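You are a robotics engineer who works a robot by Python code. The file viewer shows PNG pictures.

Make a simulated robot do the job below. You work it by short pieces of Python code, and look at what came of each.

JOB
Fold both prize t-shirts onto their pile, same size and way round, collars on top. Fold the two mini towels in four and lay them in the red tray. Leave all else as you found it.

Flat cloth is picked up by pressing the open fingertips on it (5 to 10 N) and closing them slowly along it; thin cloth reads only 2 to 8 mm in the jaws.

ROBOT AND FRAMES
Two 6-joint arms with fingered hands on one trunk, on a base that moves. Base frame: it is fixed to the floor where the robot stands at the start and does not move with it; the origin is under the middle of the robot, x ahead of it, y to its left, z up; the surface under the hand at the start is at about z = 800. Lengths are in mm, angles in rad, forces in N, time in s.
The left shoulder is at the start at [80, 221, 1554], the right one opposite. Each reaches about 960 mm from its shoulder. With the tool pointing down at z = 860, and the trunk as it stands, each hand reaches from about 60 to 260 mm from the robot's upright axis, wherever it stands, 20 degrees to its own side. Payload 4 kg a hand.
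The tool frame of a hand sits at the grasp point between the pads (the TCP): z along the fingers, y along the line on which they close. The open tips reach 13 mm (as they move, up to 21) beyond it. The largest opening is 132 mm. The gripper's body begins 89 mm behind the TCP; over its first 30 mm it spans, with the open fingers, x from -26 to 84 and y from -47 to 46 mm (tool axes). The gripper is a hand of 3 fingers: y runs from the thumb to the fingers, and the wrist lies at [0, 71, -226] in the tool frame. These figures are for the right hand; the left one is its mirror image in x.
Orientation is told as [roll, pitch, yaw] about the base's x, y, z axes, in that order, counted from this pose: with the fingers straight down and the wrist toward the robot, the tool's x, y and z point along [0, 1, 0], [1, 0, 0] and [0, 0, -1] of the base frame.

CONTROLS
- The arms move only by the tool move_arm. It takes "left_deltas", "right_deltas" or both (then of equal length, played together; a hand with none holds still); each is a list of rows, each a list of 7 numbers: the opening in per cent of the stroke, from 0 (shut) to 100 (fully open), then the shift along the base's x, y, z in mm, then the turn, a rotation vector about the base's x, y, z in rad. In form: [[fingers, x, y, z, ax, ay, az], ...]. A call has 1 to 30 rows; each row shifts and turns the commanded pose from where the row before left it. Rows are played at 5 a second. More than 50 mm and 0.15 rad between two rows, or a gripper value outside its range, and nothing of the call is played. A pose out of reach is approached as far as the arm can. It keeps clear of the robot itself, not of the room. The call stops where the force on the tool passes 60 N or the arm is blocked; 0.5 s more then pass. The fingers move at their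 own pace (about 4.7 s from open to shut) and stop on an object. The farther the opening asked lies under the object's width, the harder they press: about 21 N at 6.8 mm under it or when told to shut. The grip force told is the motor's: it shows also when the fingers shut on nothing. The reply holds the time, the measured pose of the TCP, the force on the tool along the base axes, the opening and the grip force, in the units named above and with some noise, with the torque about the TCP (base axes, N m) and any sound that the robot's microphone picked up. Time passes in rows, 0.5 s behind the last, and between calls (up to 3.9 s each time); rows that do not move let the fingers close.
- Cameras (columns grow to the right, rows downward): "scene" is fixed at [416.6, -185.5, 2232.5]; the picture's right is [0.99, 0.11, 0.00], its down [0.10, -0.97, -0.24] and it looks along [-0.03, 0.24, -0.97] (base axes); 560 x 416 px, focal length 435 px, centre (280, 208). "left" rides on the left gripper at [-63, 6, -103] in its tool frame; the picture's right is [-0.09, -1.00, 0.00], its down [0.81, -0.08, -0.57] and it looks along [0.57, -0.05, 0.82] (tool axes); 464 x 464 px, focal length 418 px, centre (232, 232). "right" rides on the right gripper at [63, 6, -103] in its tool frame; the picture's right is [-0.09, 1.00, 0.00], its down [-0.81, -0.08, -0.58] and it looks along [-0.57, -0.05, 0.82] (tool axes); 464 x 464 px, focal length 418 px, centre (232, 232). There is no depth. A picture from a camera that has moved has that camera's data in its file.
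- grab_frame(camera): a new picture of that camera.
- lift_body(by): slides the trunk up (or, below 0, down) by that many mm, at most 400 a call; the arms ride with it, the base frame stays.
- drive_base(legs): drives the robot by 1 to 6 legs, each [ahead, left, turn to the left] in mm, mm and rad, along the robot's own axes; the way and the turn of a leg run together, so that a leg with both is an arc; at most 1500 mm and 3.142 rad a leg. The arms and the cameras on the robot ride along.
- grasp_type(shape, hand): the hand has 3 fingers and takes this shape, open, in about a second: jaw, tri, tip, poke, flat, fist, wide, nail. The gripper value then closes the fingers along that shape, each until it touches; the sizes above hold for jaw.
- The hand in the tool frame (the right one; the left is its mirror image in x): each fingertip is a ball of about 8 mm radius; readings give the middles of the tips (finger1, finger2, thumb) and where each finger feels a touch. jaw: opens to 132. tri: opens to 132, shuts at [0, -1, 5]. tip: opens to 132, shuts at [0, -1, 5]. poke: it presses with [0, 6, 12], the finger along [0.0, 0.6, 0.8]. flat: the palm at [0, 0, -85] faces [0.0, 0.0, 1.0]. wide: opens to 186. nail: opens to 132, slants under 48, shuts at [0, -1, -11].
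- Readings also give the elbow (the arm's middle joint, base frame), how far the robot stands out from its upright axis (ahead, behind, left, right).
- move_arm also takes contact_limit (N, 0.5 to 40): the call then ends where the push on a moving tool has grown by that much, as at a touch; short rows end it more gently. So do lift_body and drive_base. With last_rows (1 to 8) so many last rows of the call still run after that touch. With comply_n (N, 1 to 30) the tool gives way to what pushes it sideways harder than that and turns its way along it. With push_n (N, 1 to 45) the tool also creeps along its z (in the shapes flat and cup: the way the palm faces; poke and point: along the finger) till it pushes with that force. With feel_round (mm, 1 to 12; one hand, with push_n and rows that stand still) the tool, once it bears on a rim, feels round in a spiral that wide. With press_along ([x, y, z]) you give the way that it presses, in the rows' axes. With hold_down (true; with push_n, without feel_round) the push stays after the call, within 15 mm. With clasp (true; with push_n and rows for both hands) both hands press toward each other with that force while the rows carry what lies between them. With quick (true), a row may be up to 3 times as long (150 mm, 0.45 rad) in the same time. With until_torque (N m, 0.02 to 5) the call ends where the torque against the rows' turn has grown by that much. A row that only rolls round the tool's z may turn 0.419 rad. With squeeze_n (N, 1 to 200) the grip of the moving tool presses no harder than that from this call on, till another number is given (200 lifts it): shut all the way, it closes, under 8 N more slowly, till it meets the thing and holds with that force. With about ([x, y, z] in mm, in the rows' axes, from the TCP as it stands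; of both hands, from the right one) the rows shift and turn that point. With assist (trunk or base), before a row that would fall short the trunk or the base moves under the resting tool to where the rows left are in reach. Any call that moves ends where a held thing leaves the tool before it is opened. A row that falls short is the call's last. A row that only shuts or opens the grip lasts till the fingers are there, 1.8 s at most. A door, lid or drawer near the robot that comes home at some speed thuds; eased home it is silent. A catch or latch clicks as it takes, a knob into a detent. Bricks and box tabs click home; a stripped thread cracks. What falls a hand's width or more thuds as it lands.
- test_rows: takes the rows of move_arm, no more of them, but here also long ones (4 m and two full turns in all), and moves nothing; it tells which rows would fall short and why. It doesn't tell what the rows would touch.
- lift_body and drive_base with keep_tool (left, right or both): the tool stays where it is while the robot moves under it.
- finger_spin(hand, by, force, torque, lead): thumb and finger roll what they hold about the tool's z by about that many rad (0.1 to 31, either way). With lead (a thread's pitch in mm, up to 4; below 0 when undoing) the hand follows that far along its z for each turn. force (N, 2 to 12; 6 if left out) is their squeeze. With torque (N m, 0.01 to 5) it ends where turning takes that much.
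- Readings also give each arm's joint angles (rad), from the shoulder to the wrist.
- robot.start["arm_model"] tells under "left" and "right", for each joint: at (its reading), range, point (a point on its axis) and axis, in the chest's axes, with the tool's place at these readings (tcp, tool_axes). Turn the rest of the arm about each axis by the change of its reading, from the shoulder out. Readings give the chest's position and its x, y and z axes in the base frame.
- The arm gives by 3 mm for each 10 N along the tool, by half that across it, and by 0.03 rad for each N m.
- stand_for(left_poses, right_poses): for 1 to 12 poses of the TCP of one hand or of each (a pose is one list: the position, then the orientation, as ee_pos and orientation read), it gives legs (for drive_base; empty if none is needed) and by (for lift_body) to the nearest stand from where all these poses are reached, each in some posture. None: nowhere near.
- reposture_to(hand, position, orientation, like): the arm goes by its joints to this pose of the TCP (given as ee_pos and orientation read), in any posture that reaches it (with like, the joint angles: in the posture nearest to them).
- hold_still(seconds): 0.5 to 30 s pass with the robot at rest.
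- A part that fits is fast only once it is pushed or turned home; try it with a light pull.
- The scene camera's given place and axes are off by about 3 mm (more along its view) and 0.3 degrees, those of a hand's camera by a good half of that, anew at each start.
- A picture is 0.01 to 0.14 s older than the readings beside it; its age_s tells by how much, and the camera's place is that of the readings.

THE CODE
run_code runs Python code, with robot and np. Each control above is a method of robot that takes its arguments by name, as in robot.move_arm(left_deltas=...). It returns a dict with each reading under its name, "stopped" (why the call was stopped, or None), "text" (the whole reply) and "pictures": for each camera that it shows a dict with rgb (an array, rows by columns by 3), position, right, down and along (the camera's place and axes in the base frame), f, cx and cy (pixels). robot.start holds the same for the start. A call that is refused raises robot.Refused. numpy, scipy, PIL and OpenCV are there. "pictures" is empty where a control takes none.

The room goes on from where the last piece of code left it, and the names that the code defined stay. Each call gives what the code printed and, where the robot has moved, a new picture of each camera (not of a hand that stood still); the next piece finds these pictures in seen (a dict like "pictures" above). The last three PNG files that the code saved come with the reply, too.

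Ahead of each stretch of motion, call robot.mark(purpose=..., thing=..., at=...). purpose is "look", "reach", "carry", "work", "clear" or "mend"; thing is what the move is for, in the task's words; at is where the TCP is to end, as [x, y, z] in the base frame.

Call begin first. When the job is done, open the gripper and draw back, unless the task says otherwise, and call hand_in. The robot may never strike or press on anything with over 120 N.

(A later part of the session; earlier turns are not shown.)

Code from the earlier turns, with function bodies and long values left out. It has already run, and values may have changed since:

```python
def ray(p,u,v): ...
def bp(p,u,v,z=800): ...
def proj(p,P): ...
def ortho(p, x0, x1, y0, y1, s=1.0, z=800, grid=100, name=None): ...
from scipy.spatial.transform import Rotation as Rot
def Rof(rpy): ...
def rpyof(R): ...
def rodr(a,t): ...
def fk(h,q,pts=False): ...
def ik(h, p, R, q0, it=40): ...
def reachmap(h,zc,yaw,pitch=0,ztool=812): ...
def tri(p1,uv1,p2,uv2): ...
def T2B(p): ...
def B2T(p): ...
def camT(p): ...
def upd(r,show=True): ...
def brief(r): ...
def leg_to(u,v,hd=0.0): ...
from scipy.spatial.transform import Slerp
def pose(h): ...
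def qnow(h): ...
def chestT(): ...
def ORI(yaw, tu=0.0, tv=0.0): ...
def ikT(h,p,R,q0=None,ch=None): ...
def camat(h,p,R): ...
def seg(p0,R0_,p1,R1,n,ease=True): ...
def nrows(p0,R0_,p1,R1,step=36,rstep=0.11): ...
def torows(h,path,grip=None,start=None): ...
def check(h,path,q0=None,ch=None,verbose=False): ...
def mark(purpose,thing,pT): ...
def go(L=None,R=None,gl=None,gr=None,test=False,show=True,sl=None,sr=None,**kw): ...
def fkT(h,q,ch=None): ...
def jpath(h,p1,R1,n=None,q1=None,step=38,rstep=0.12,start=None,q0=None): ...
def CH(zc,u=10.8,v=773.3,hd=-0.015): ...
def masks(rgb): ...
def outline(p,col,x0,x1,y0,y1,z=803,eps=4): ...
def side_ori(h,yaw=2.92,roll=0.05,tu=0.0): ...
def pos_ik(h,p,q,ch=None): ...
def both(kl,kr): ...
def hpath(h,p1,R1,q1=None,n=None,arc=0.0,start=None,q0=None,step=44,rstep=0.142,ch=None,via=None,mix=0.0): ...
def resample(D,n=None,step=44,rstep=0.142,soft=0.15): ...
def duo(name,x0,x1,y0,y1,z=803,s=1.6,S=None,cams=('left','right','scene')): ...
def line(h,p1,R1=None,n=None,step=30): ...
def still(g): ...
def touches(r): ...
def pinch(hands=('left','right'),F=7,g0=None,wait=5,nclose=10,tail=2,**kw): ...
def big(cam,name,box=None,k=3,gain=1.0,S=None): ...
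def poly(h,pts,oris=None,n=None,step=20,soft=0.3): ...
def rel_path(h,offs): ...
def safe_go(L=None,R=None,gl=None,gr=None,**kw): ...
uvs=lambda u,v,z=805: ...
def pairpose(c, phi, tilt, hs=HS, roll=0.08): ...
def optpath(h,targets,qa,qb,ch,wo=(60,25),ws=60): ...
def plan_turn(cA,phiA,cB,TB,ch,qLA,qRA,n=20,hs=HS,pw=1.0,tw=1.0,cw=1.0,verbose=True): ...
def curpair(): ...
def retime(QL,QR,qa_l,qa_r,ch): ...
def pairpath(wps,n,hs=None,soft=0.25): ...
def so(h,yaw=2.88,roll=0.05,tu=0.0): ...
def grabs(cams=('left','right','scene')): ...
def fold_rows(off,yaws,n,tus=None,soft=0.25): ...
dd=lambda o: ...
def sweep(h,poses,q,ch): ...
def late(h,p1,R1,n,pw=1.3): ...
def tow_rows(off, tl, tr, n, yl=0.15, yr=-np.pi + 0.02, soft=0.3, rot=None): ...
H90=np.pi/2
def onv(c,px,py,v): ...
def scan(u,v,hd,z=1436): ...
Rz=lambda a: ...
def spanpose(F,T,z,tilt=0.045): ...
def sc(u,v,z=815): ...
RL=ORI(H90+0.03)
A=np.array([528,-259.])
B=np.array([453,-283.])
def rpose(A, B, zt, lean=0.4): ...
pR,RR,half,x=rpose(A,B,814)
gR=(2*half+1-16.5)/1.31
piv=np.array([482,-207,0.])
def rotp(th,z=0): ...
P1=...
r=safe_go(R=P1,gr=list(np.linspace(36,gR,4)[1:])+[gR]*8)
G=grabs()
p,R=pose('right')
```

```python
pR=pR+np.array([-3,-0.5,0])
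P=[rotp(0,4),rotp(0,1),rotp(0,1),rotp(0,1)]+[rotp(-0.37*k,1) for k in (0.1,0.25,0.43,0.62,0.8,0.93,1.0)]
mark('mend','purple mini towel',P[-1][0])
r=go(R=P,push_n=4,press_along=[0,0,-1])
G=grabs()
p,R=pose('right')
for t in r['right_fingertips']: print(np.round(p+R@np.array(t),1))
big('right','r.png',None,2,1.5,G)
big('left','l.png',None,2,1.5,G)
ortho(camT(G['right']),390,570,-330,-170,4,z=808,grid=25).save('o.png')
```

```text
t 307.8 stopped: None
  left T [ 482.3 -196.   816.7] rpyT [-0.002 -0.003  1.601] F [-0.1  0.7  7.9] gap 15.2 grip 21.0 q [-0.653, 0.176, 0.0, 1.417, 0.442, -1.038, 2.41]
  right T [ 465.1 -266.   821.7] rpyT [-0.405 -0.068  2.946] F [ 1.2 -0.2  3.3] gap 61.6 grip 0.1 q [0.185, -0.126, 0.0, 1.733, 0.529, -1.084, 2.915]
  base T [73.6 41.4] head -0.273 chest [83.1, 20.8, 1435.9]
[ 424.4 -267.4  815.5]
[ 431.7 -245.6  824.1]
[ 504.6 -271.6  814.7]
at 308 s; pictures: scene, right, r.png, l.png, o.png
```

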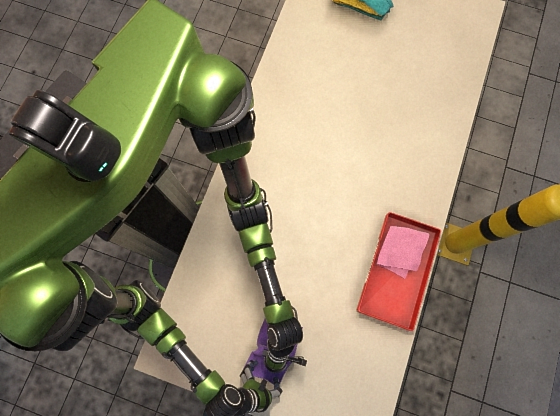

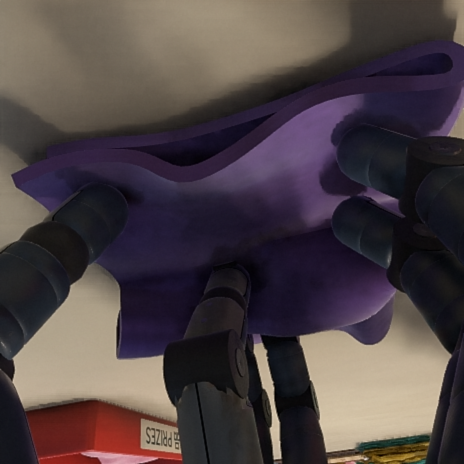

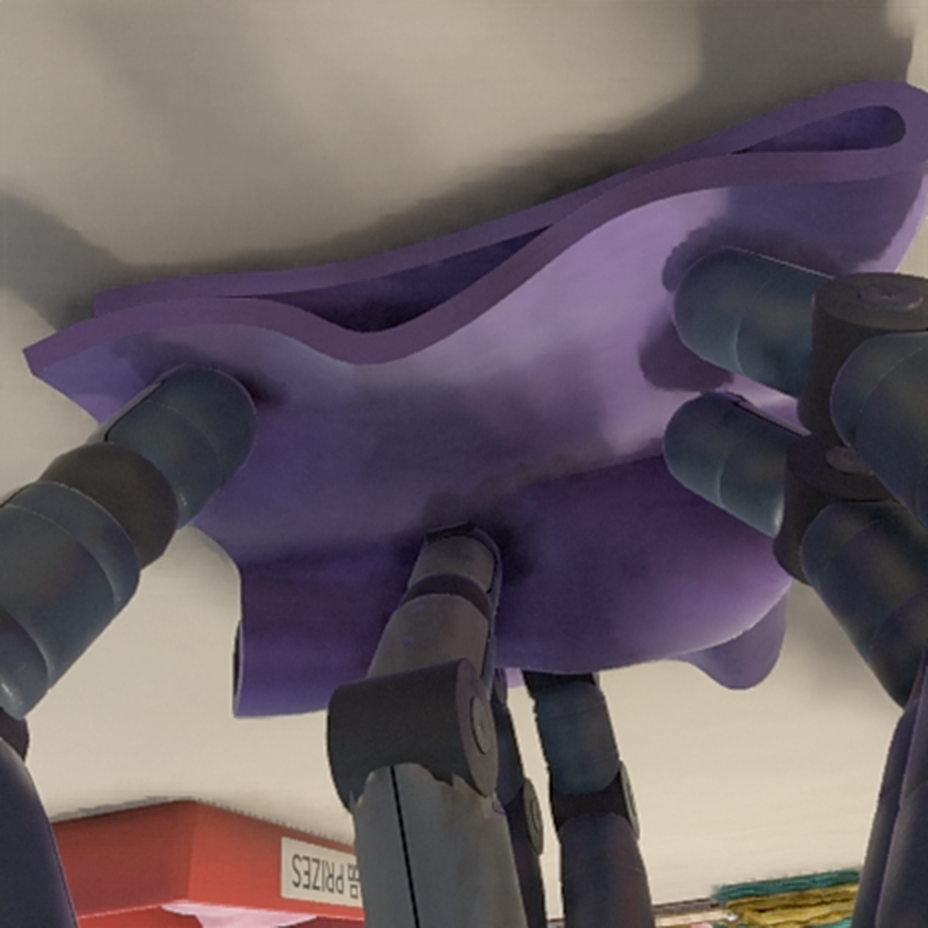

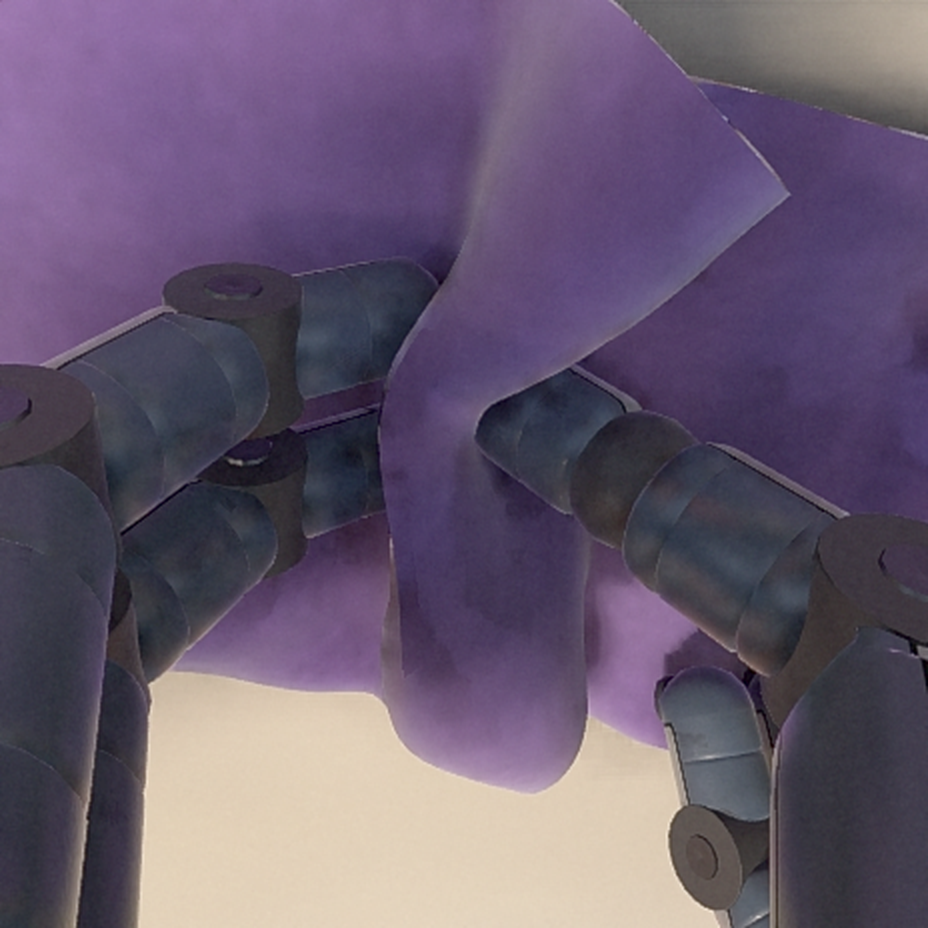

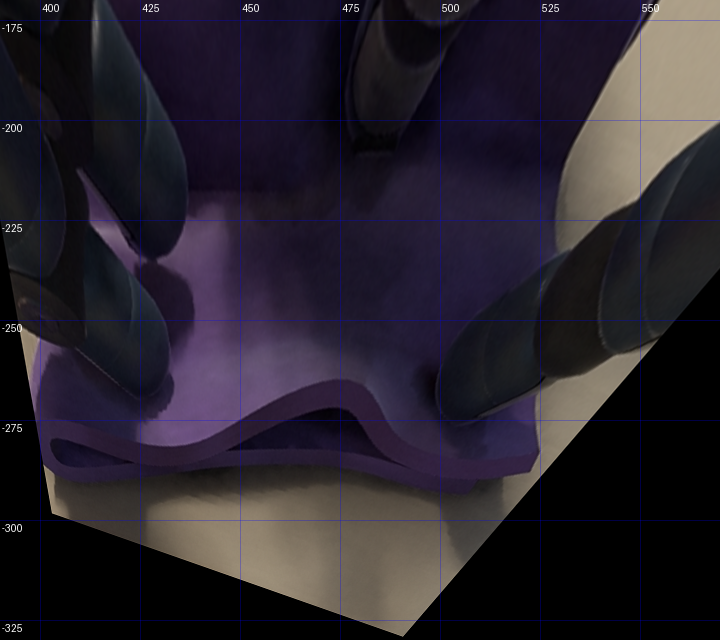

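```python
p,R=pose('right'); n=12
RP=ORI(-3.0,0.05,0.28)
PR=poly('right',[p+[0,-3,14],p+[-2,-35,45],(455,-425,935)],[R,R,RP],n=n,soft=0.5)
pl,Rl0=pose('left')
zs=[816.4,817]+list(816.4+(985-816.4)*(0.5*np.arange(1,11)/10+0.25*(1-np.cos(np.pi*np.arange(1,11)/10))))
PL=[(np.array([482,-196,z]),RL) for z in zs]
mark('work','purple mini towel',PL[-1][0])
r=safe_go(L=PL,R=PR)
G=grabs()
big('right','r.png',None,2,1.5,G)
big('left','l.png',None,2,1.5,G)
px=proj(camT(G['scene']),pose('left')[0]-[0,0,40]); x,y=int(px[0]),int(px[1])
big('scene','s.png',(x-45,y-45,x+45,y+45),9,1.0,G)
```

```text
left (np.True_, np.float64(0.401), np.float64(0.06))
right (np.True_, np.float64(0.073), np.float64(0.08))
t 310.8 stopped: None
  left T [ 482.  -196.2  980.8] rpyT [0.005 0.007 1.601] F [ 0.1  0.4 -1. ] gap 14.2 grip 20.7 q [-0.649, 0.232, 0.0, 1.827, 0.389, -1.463, 2.604]
  right T [ 454.5 -425.8  933.6] rpyT [-0.265  0.086 -3.014] F [ 0.3 -0.1  0.7] gap 61.8 grip 0.1 q [0.546, 0.101, 0.0, 1.812, 0.759, -1.566, 2.416]
  base T [73.6 41.4] head -0.273 chest [83.9, 19.1, 1435.9]
at 311 s; pictures: scene, right, left, r.png, l.png, s.png
```

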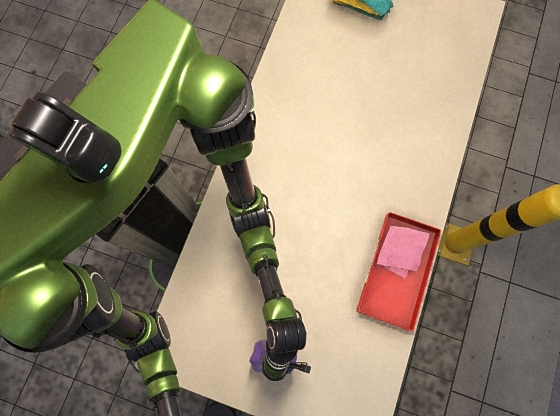

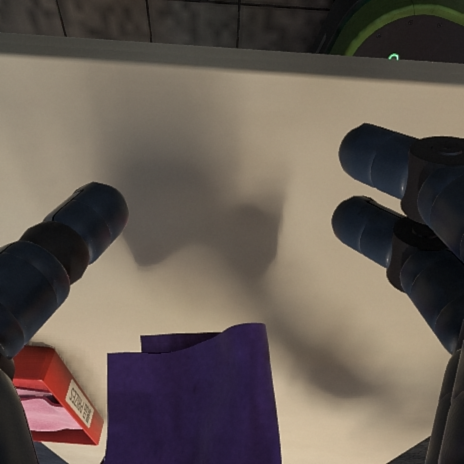

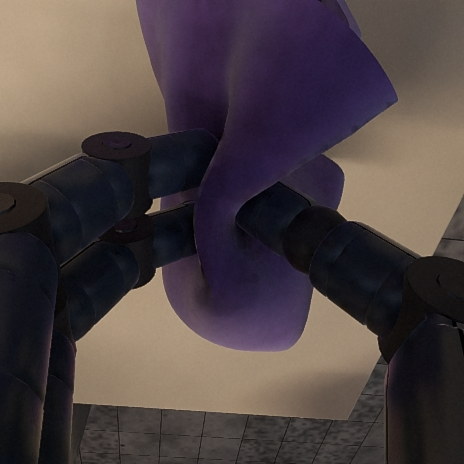

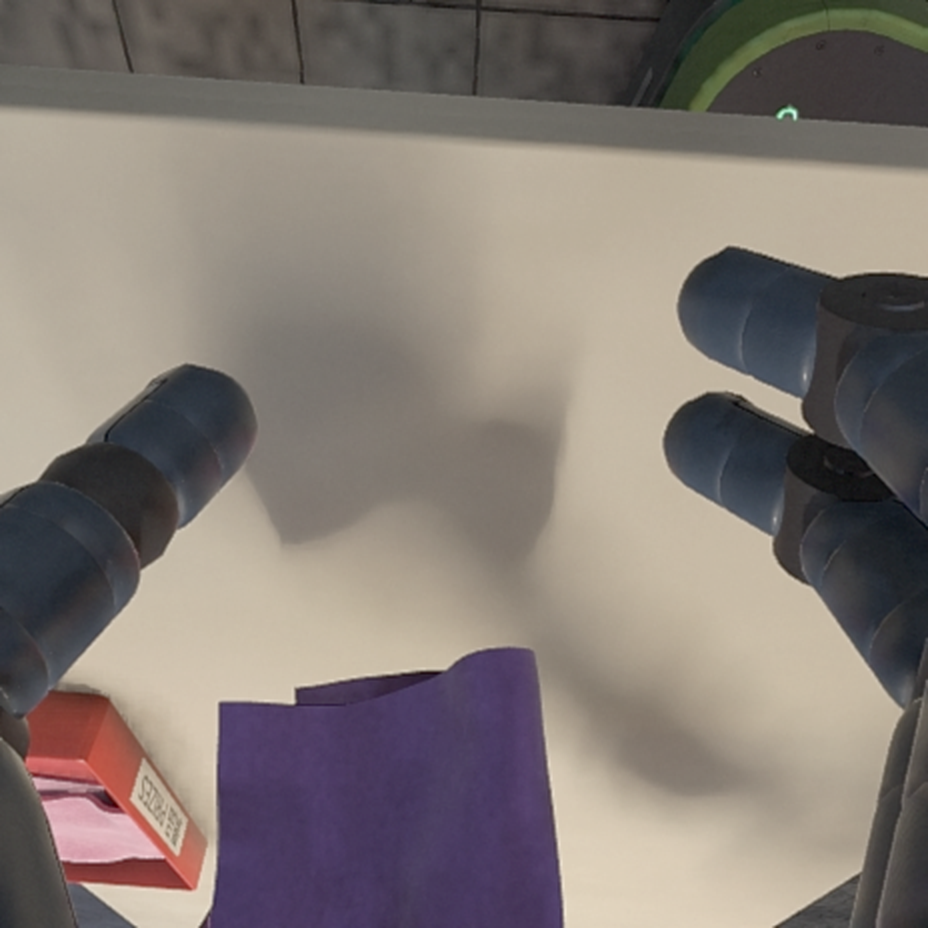

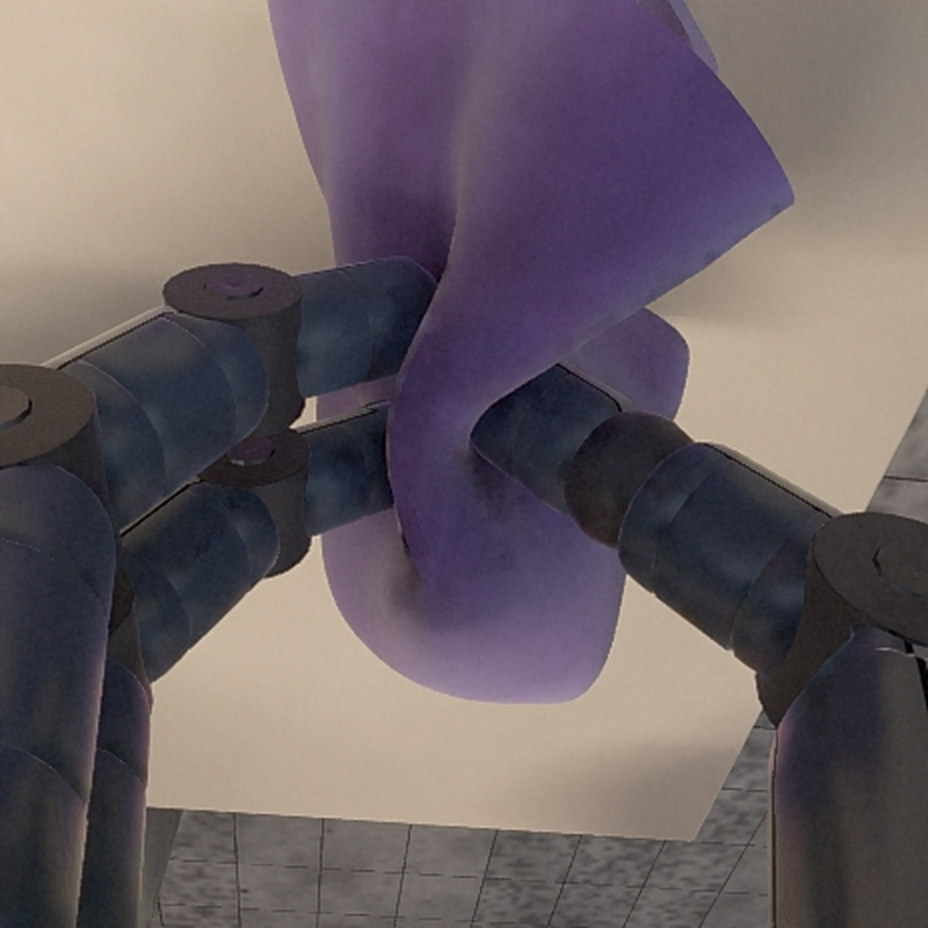

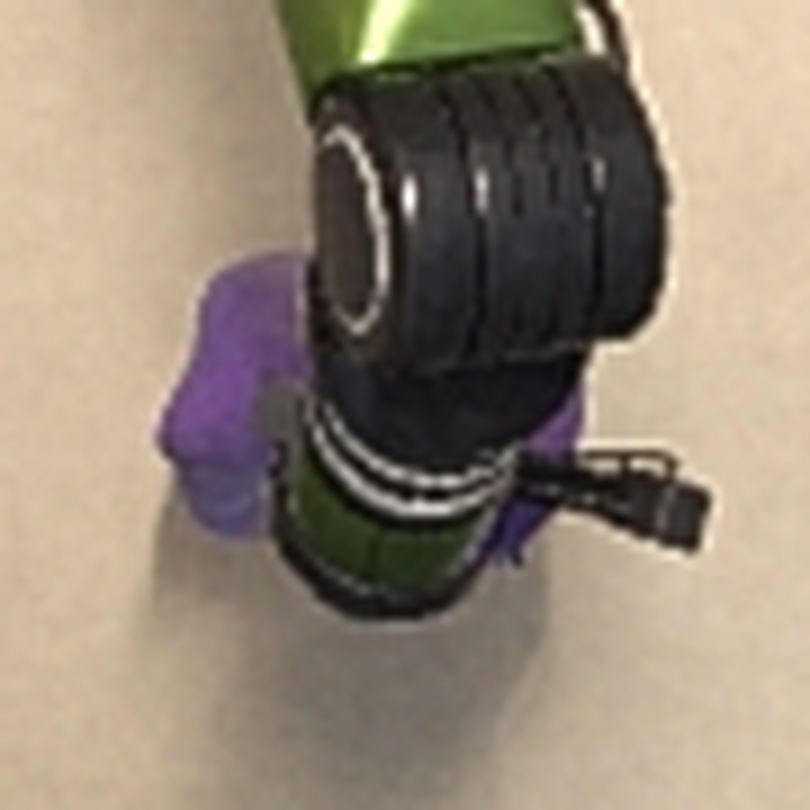

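```python
U2=777; Rv=ORI(H90)
p0_,R0_=pose('left')
D1=[(p0_,R0_),(np.array([600,-170,992.]),ORI(H90+0.02)),(np.array([720,-135,995.]),Rv),(np.array([762,-105,992.]),Rv),(np.array([U2,-70,984.]),Rv)]
D2=[D1[-1]]+[(np.array(p,float),ORI(H90,0,t)) for p,t in [((U2,-45,972),0),((U2,-10,948),0),((U2,25,905),-0.05),((U2,58,877),-0.1),((U2,105,854),-0.17),((U2,146,843),-0.2)]]
def samp(D,s):
    P=np.array([d[0] for d in D]); L=np.r_[0,np.cumsum(np.linalg.norm(np.diff(P,axis=0),axis=1))]; sl=Slerp(L,Rot.from_matrix([d[1] for d in D]))
    return [(np.array([np.interp(k,L,P[:,j]) for j in range(3)]),sl(min(k,L[-1])).as_matrix()) for k in s*L[-1]/s[-1]]
st=np.array([12,24,34,40,42,42,40,36,30,25,21]+[18]*4+[16]*10+[14,11,7],float)
PL=samp(D1+D2[1:],np.cumsum(st))
print(len(PL),[np.round(p).astype(int).tolist() for p,_ in PL])
mark('carry','purple mini towel',(U2,135,836))
r=safe_go(L=PL)
G=grabs()
ortho(camT(G['scene']),650,880,-30,360,2.4,z=820,grid=25).save('o.png')
big('left','l.png',None,2,1.4,G)
```

```text
28 [[494, -194, 982], [516, -189, 984], [549, -181, 987], [587, -173, 991], [627, -162, 993], [667, -150, 994], [705, -139, 995], [736, -124, 994], [760, -107, 992], [770, -85, 987], [777, -67, 982], [777, -51, 975], [777, -36, 966], [777, -21, 956], [777, -7, 945], [777, 3, 932], [777, 13, 920], [777, 23, 908], [777, 34, 897], [777, 46, 887], [777, 58, 877], [777, 72, 870], [777, 87, 863], [777, 101, 856], [777, 116, 851], [777, 129, 848], [777, 139, 845], [777, 146, 843]]
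left (np.True_, np.float64(0.427), np.float64(0.12))
t 318.5 stopped: None
  left T [776.4 146.7 842.6] rpyT [-0.003  0.19   1.571] F [ 0.2 -1.  -0.5] gap 11.6 grip 21.1 q [0.325, 0.552, 0.0, 0.885, 0.89, -1.52, 1.429]
  right T [ 454.8 -424.8  933.8] rpyT [-0.265  0.084 -3.014] F [ 0.5 -0.2  0.6] gap 61.8 grip 0.0 q [0.546, 0.099, 0.0, 1.813, 0.759, -1.566, 2.416]
  base T [73.6 41.4] head -0.273 chest [85.3, 20.1, 1435.9]
at 318 s; pictures: scene, left, o.png, l.png
```

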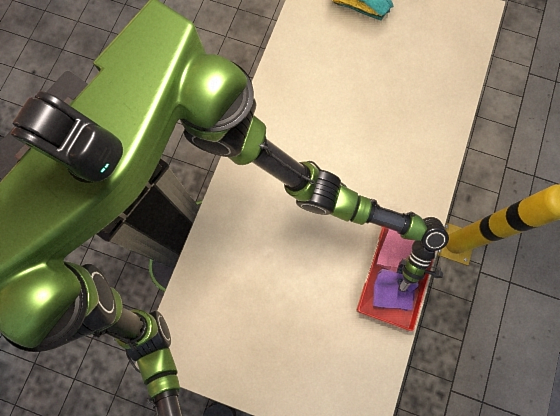

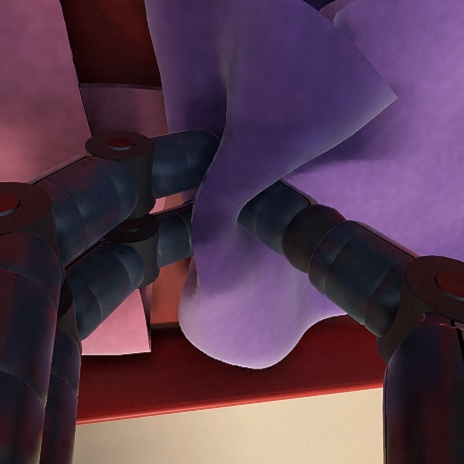

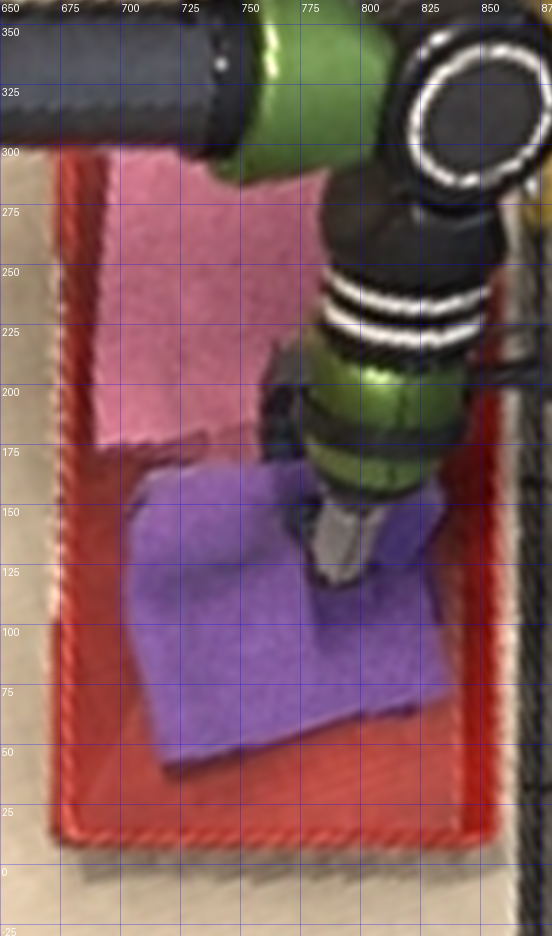

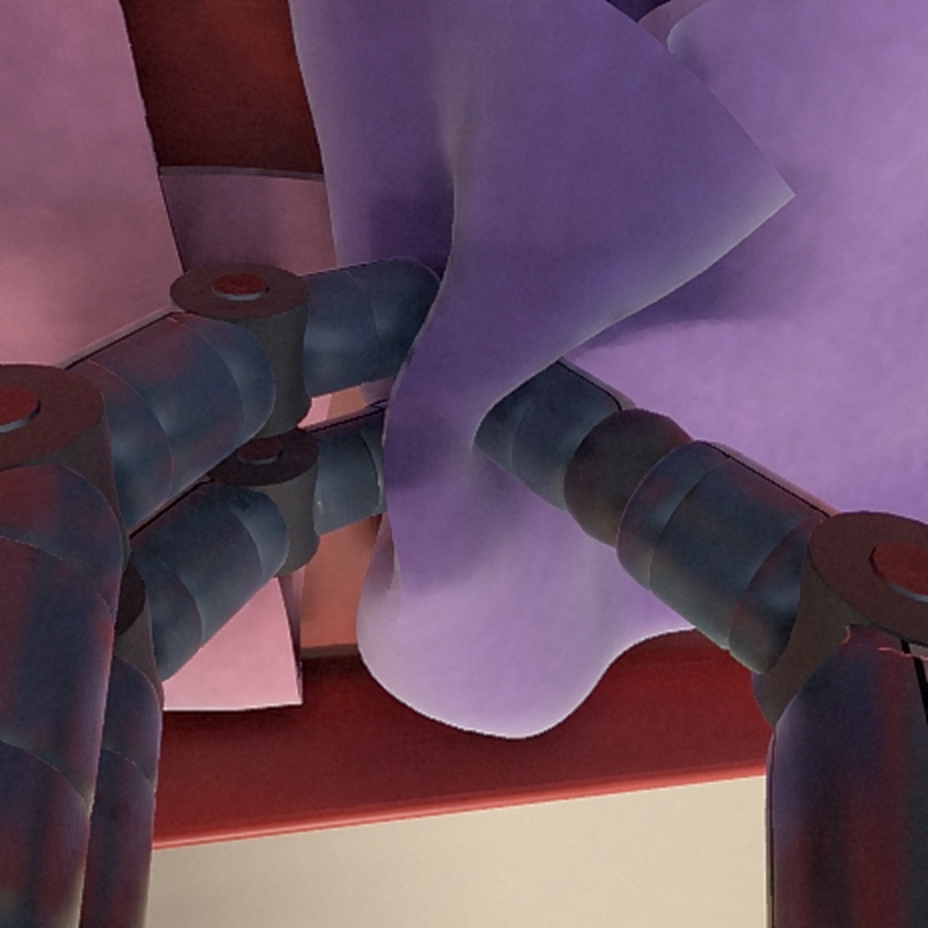

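```python
T=[(142,838,-0.22,0),(135,834,-0.25,0),(129,832,-0.27,0),(129,832,-0.29,0),(134,832,-0.31,0),(138,833,-0.32,12),(140,835,-0.32,17),(142,838,-0.31,22),(144,841,-0.29,27),(146,844,-0.26,32),(148,846,-0.22,37),(149,848,-0.18,42),(150,849,-0.14,45)]
PL=[(np.array([U2,v,z],float),ORI(H90,0,t)) for v,z,t,g in T]
mark('carry','purple mini towel',(U2,138,833))
r=safe_go(L=PL,gl=[g for *_,g in T])
G=grabs()
ortho(camT(G['scene']),650,880,-30,360,2.4,z=820,grid=25).save('o.png')
big('left','l.png',None,2,1.4,G)
```

```text
left (np.True_, np.float64(0.484), np.float64(0.09))
t 321.5 stopped: None
  left T [776.8 149.5 850.3] rpyT [0.002 0.143 1.571] F [-0.2 -0.  -1.4] gap 58.4 grip 0.1 q [0.312, 0.543, 0.0, 0.934, 0.841, -1.536, 1.475]
  right T [ 454.7 -424.8  933.8] rpyT [-0.265  0.084 -3.014] F [ 0.4 -0.2  0.5] gap 61.8 grip 0.0 q [0.546, 0.099, 0.0, 1.813, 0.759, -1.566, 2.416]
  base T [73.6 41.4] head -0.273 chest [85.2, 20.1, 1435.9]
at 321 s; pictures: scene, left, o.png, l.png
```

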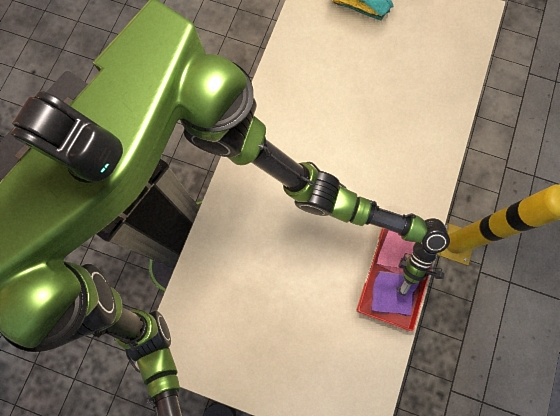

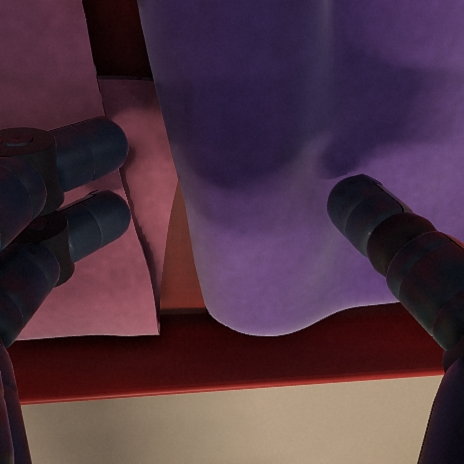

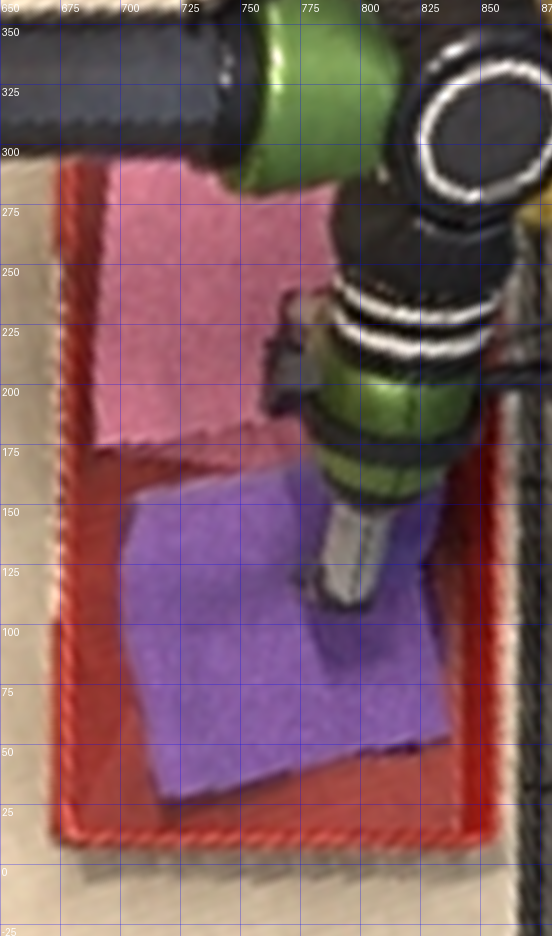

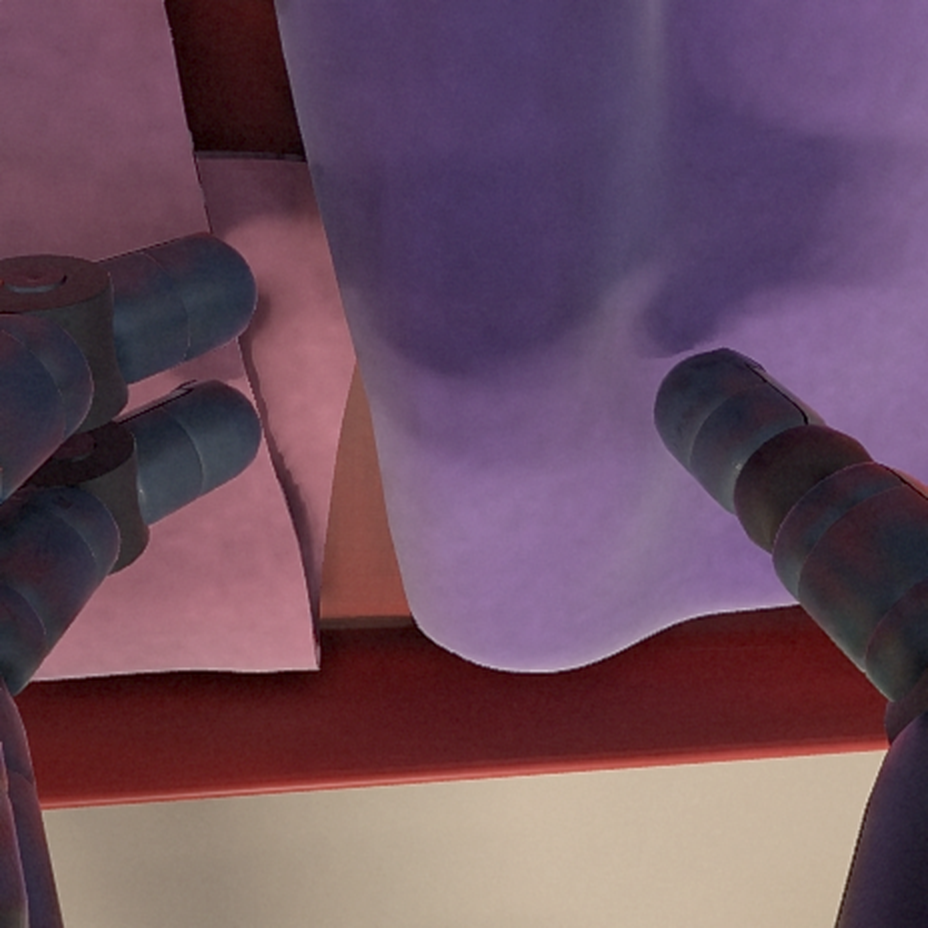

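```python
c=camT(G['left'])
def onu(c,px,py,u):
    d=ray(c,px,py); o=np.array(c['position']); return o+d*(u-o[0])/d[0]
for nm,(x,y),us in [('loop top',(535,672),(700,706,712)),('flat top',(750,607),(702,708)),('pink corner',(318,670),(690,694)),('pink edge',(60,679),(690,694))]:
    print(nm,[np.round(onu(c,x/2,y/2,u)) for u in us])
Gprev=G
px=proj(camT(G['scene']),np.array([764,110,810.])); x,y=int(px[0]),int(px[1])
big('scene','s.png',(x-45,y-40,x+45,y+45),10,1.2,G)
```

```text
loop top [array([700., 124., 833.]), array([706., 126., 838.]), array([712., 128., 843.])]
flat top [array([702.,  67., 818.]), array([708.,  71., 824.])]
pink corner [array([690., 170., 821.]), array([694., 170., 824.])]
pink edge [array([690., 225., 820.]), array([694., 224., 824.])]
at 321 s; pictures: s.png
```

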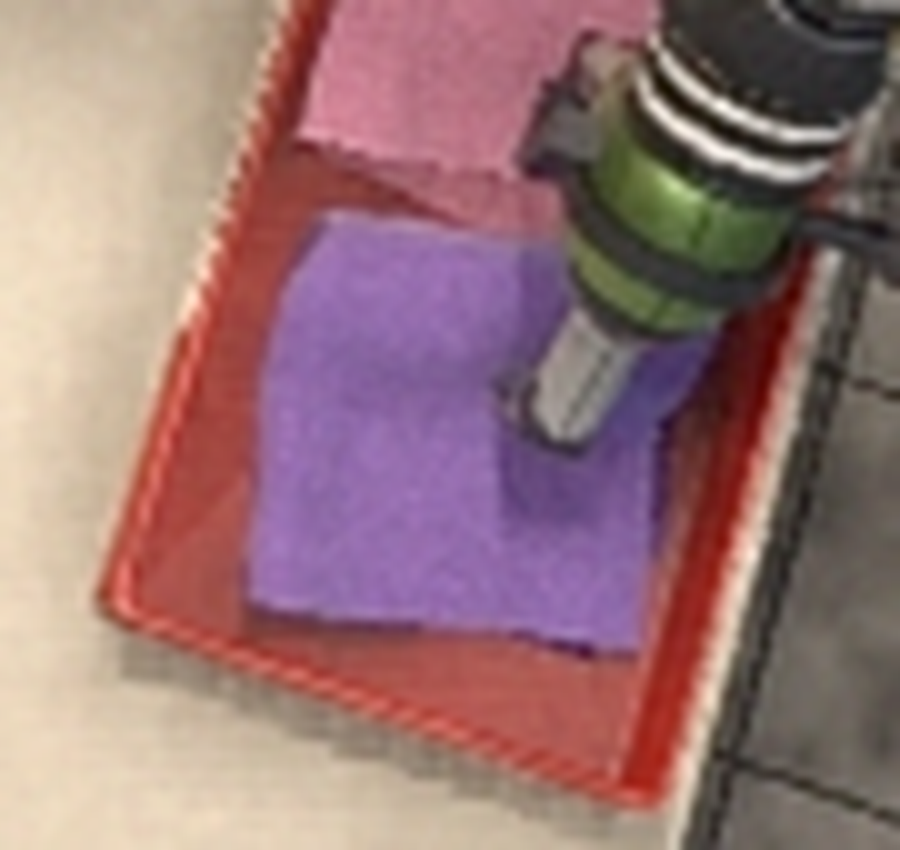

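```python
for yaw in (3.0,3.1,3.2,3.27):
    print(yaw,[ (np.round(q,2).tolist(),bool(ok),round(float(mg),2)) for q,ok,mg in [ikT('left',np.array([770,138,z],float),ORI(yaw),np.array([0.2,0.3,1.3,0.3,-1.0,2.8])) for z in (832,880)]])
```

```text
3.0 [([0.11, 0.32, 1.26, -0.02, -0.88, 3.18], True, -0.17), ([0.11, 0.32, 1.4, -0.02, -1.02, 3.17], True, -0.17)]
3.1 [([0.09, 0.32, 1.25, -0.12, -0.89, 3.32], True, -0.32), ([0.09, 0.32, 1.4, -0.1, -1.03, 3.3], True, -0.3)]
3.2 [([0.08, 0.33, 1.25, -0.21, -0.91, 3.47], True, -0.47), ([0.08, 0.32, 1.4, -0.19, -1.04, 3.43], True, -0.43)]
3.27 [([0.07, 0.33, 1.24, -0.27, -0.92, 3.57], True, -0.56), ([0.07, 0.33, 1.39, -0.24, -1.06, 3.52], True, -0.52)]
at 321 s; pictures: none, as the robot has not moved
```

```python
G=grabs()
c=camT(G['right'])
for P in [(706,126,838),(830,146,838),(830,146,850),(830,146,825),(678,10,843),(853,10,843)]: print(P,np.round(proj(c,np.array(P,float))))
big('right','r.png',(0,330,130,464),7,1.4,G)
```

```text
(706, 126, 838) [ 49. 402.]
(830, 146, 838) [-30. 400.]
(830, 146, 850) [-33. 409.]
(830, 146, 825) [-26. 392.]
(678, 10, 843) [ 42. 379.]
(853, 10, 843) [-99. 368.]
at 321 s; pictures: r.png
```

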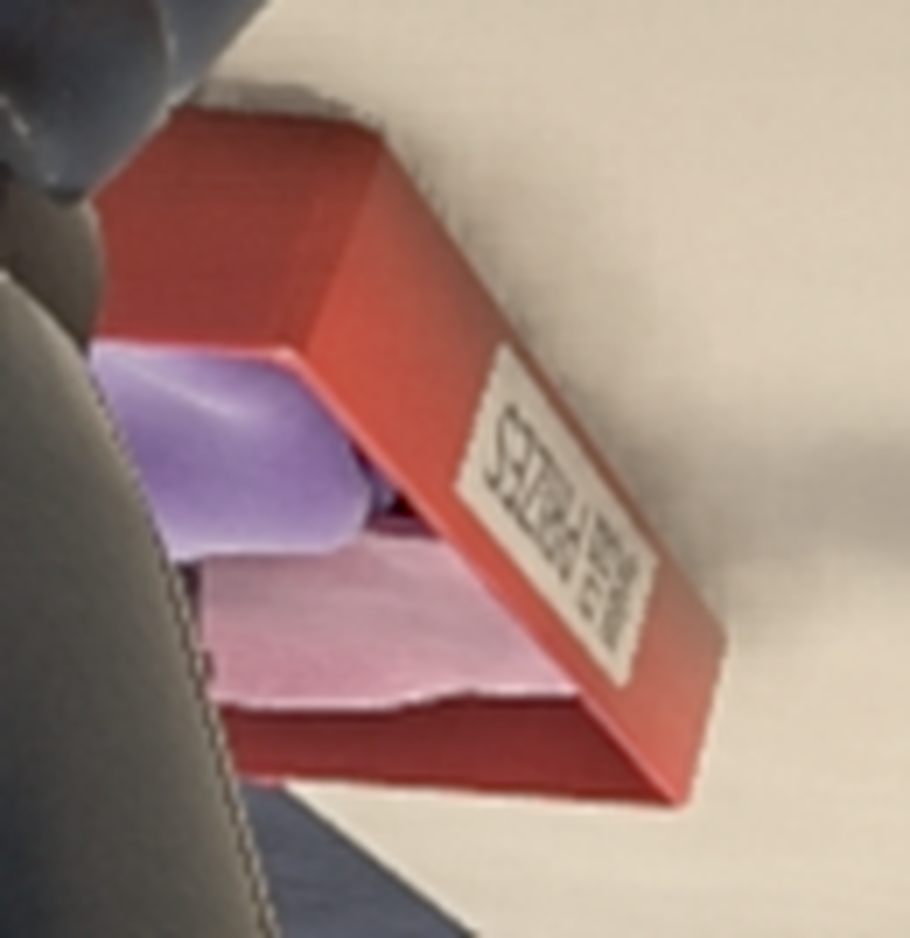

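```python
Rp=ORI(H90+0.12,0,-0.14)
def W(*a): return [(np.array(p,float),Rp) for p in a]
PL=[(np.array([778,148,860.]),ORI(H90+0.03,0,-0.14)),(np.array([786,138,871.]),ORI(H90+0.07,0,-0.14))]+W((801,119,873),(811,108,866),(812,107,853),(812,107,842),(812,107,835),(812,107,834),(812,107,834),
   (812,107,843),(808,106,858),(790,103,870),(762,99,872),(738,96,868),(732,95,856),(732,95,844),(732,95,836),(732,95,834),(732,95,834),(732,95,843),(732,95,860),(730,94,882),(724,92,905),(716,90,922),(708,88,932))
mark('work','purple mini towel',(732,95,834))
r=safe_go(L=PL)
G=grabs()
ortho(camT(G['scene']),650,880,-30,360,2.4,z=820,grid=25).save('o.png')
big('right','r.png',(0,330,130,464),7,1.4,G)
```

```text
left (np.True_, np.float64(0.393), np.float64(0.19))
t 327.0 stopped: None
  left T [707.9  87.9 930.8] rpyT [0.017 0.14  1.691] F [ 0.2 -0.3 -0.5] gap 59.2 grip 0.0 q [0.19, 0.302, 0.0, 1.545, 0.82, -1.618, 1.92]
  right T [ 454.9 -424.8  933.9] rpyT [-0.265  0.084 -3.014] F [ 0.2 -0.6  0.7] gap 61.8 grip 0.0 q [0.545, 0.101, 0.0, 1.813, 0.759, -1.566, 2.417]
  base T [73.6 41.4] head -0.273 chest [84.8, 20.0, 1435.9]
at 327 s; pictures: scene, left, o.png, r.png
```

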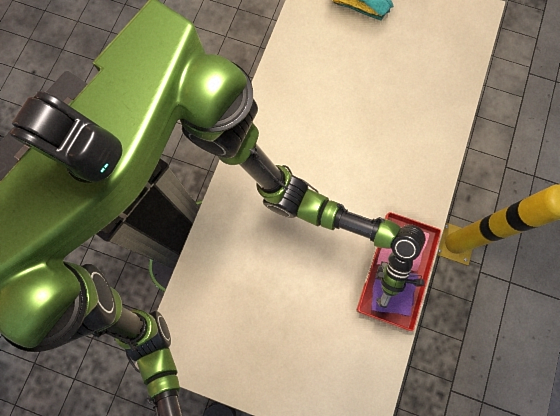

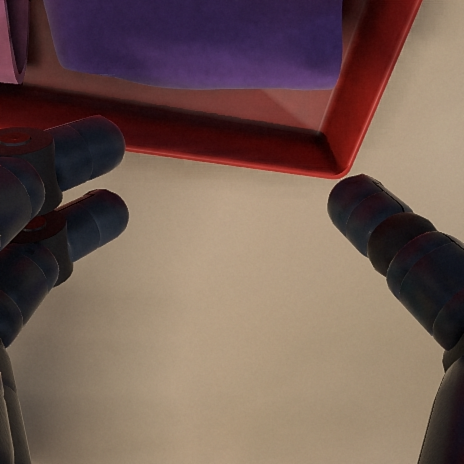

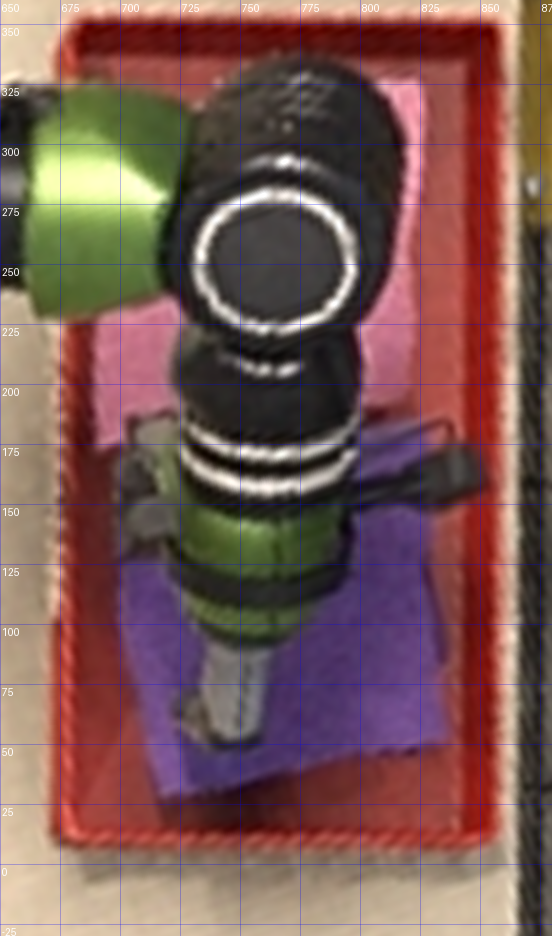

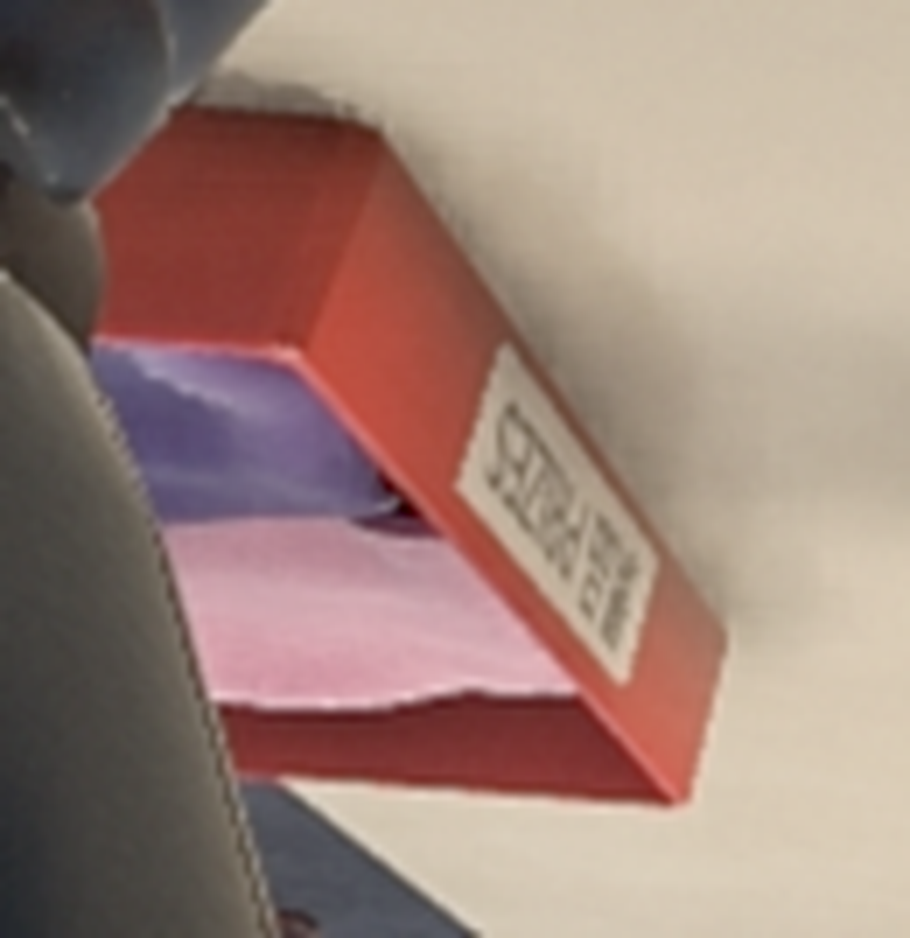

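```python
Rq=ORI(H90,0,-0.02)
PL=poly('left',[(745,165,915),(778,225,875),(786,240,852),(786,241,838)],[ORI(H90+0.07,0,-0.09),ORI(H90+0.02,0,-0.04),Rq,Rq],n=10,soft=0.6)
gl=[max(16,45-4.5*i) for i in range(1,11)]
mark('reach','pink mini towel',(786,241,831))
r=safe_go(L=PL,gl=gl)
G=grabs()
ortho(camT(G['scene']),650,880,-30,360,2.4,z=820,grid=25).save('o.png')
big('left','l.png',None,2,1.4,G)
```

```text
left (np.True_, np.float64(0.326), np.float64(0.11))
t 329.6 stopped: None
  left T [786.1 241.6 838.3] rpyT [0.    0.023 1.569] F [-0.8  0.1 -0.1] gap 21.8 grip 0.0 q [0.424, 0.607, 0.0, 0.822, 0.71, -1.562, 1.363]
  right T [ 454.9 -424.4  934.1] rpyT [-0.265  0.084 -3.014] F [ 0.6 -0.5  1. ] gap 61.8 grip 0.2 q [0.546, 0.099, 0.0, 1.815, 0.759, -1.567, 2.417]
  base T [73.6 41.4] head -0.273 chest [85.5, 20.3, 1435.9]
at 330 s; pictures: scene, left, o.png, l.png
```

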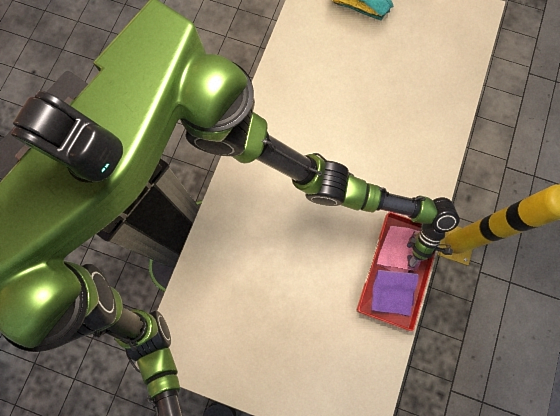

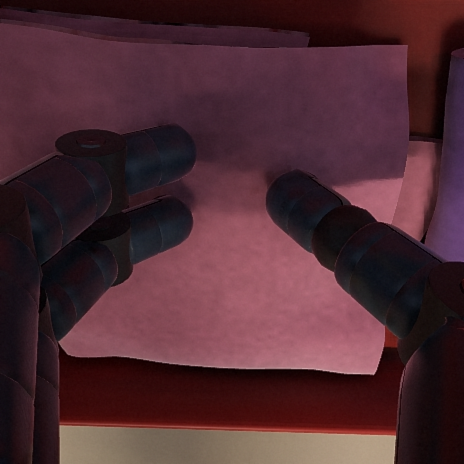

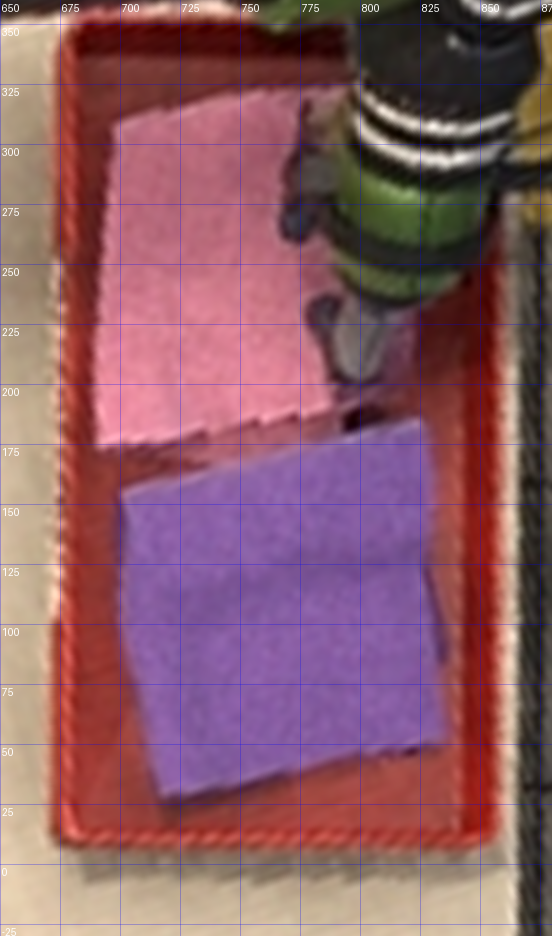

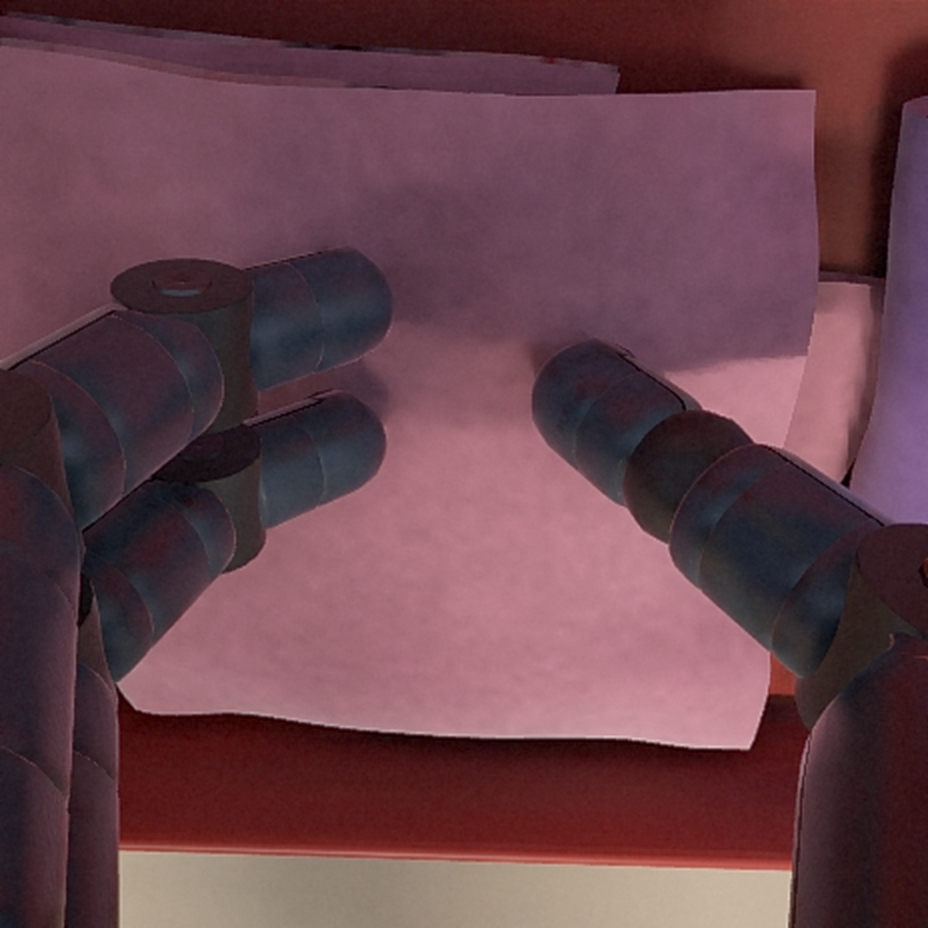

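```python
c=camT(G['left'])
print([np.round(bp(c,x/2,y/2,z)) for x,y,z in [(620,65,808),(815,90,820),(820,275,812),(750,748,824)]])
p,R=pose('left')
a=np.array([784,242,p[2]-5]); 
P=[(a,R)]*4+[(a+np.array([7,33,0])*k,R) for k in (0.08,0.24,0.44,0.64,0.82,0.94,1.0)]
mark('work','pink mini towel',P[-1][0])
r=go(L=P,push_n=3,press_along=[0,0,-1])
G=grabs()
ortho(camT(G['scene']),650,880,-30,370,2.4,z=820,grid=25).save('o.png')
big('left','l.png',None,2,1.4,G)
big('right','r.png',(0,330,130,464),7,1.4,G)
```

```text
[array([829., 222., 808.]), array([830., 197., 820.]), array([802., 183., 812.]), array([694., 167., 824.])]
t 332.4 stopped: None
  left T [790.8 274.5 832.1] rpyT [-0.     0.021  1.569] F [-0.3 -1.5  2.8] gap 22.8 grip 0.0 q [0.478, 0.668, 0.0, 0.693, 0.703, -1.546, 1.279]
  right T [ 454.8 -424.6  934.1] rpyT [-0.265  0.084 -3.014] F [ 0.4 -0.7  0.8] gap 61.8 grip 0.0 q [0.546, 0.099, 0.0, 1.815, 0.759, -1.566, 2.417]
  base T [73.6 41.4] head -0.273 chest [85.0, 20.2, 1435.9]
at 332 s; pictures: scene, left, o.png, l.png, r.png
```

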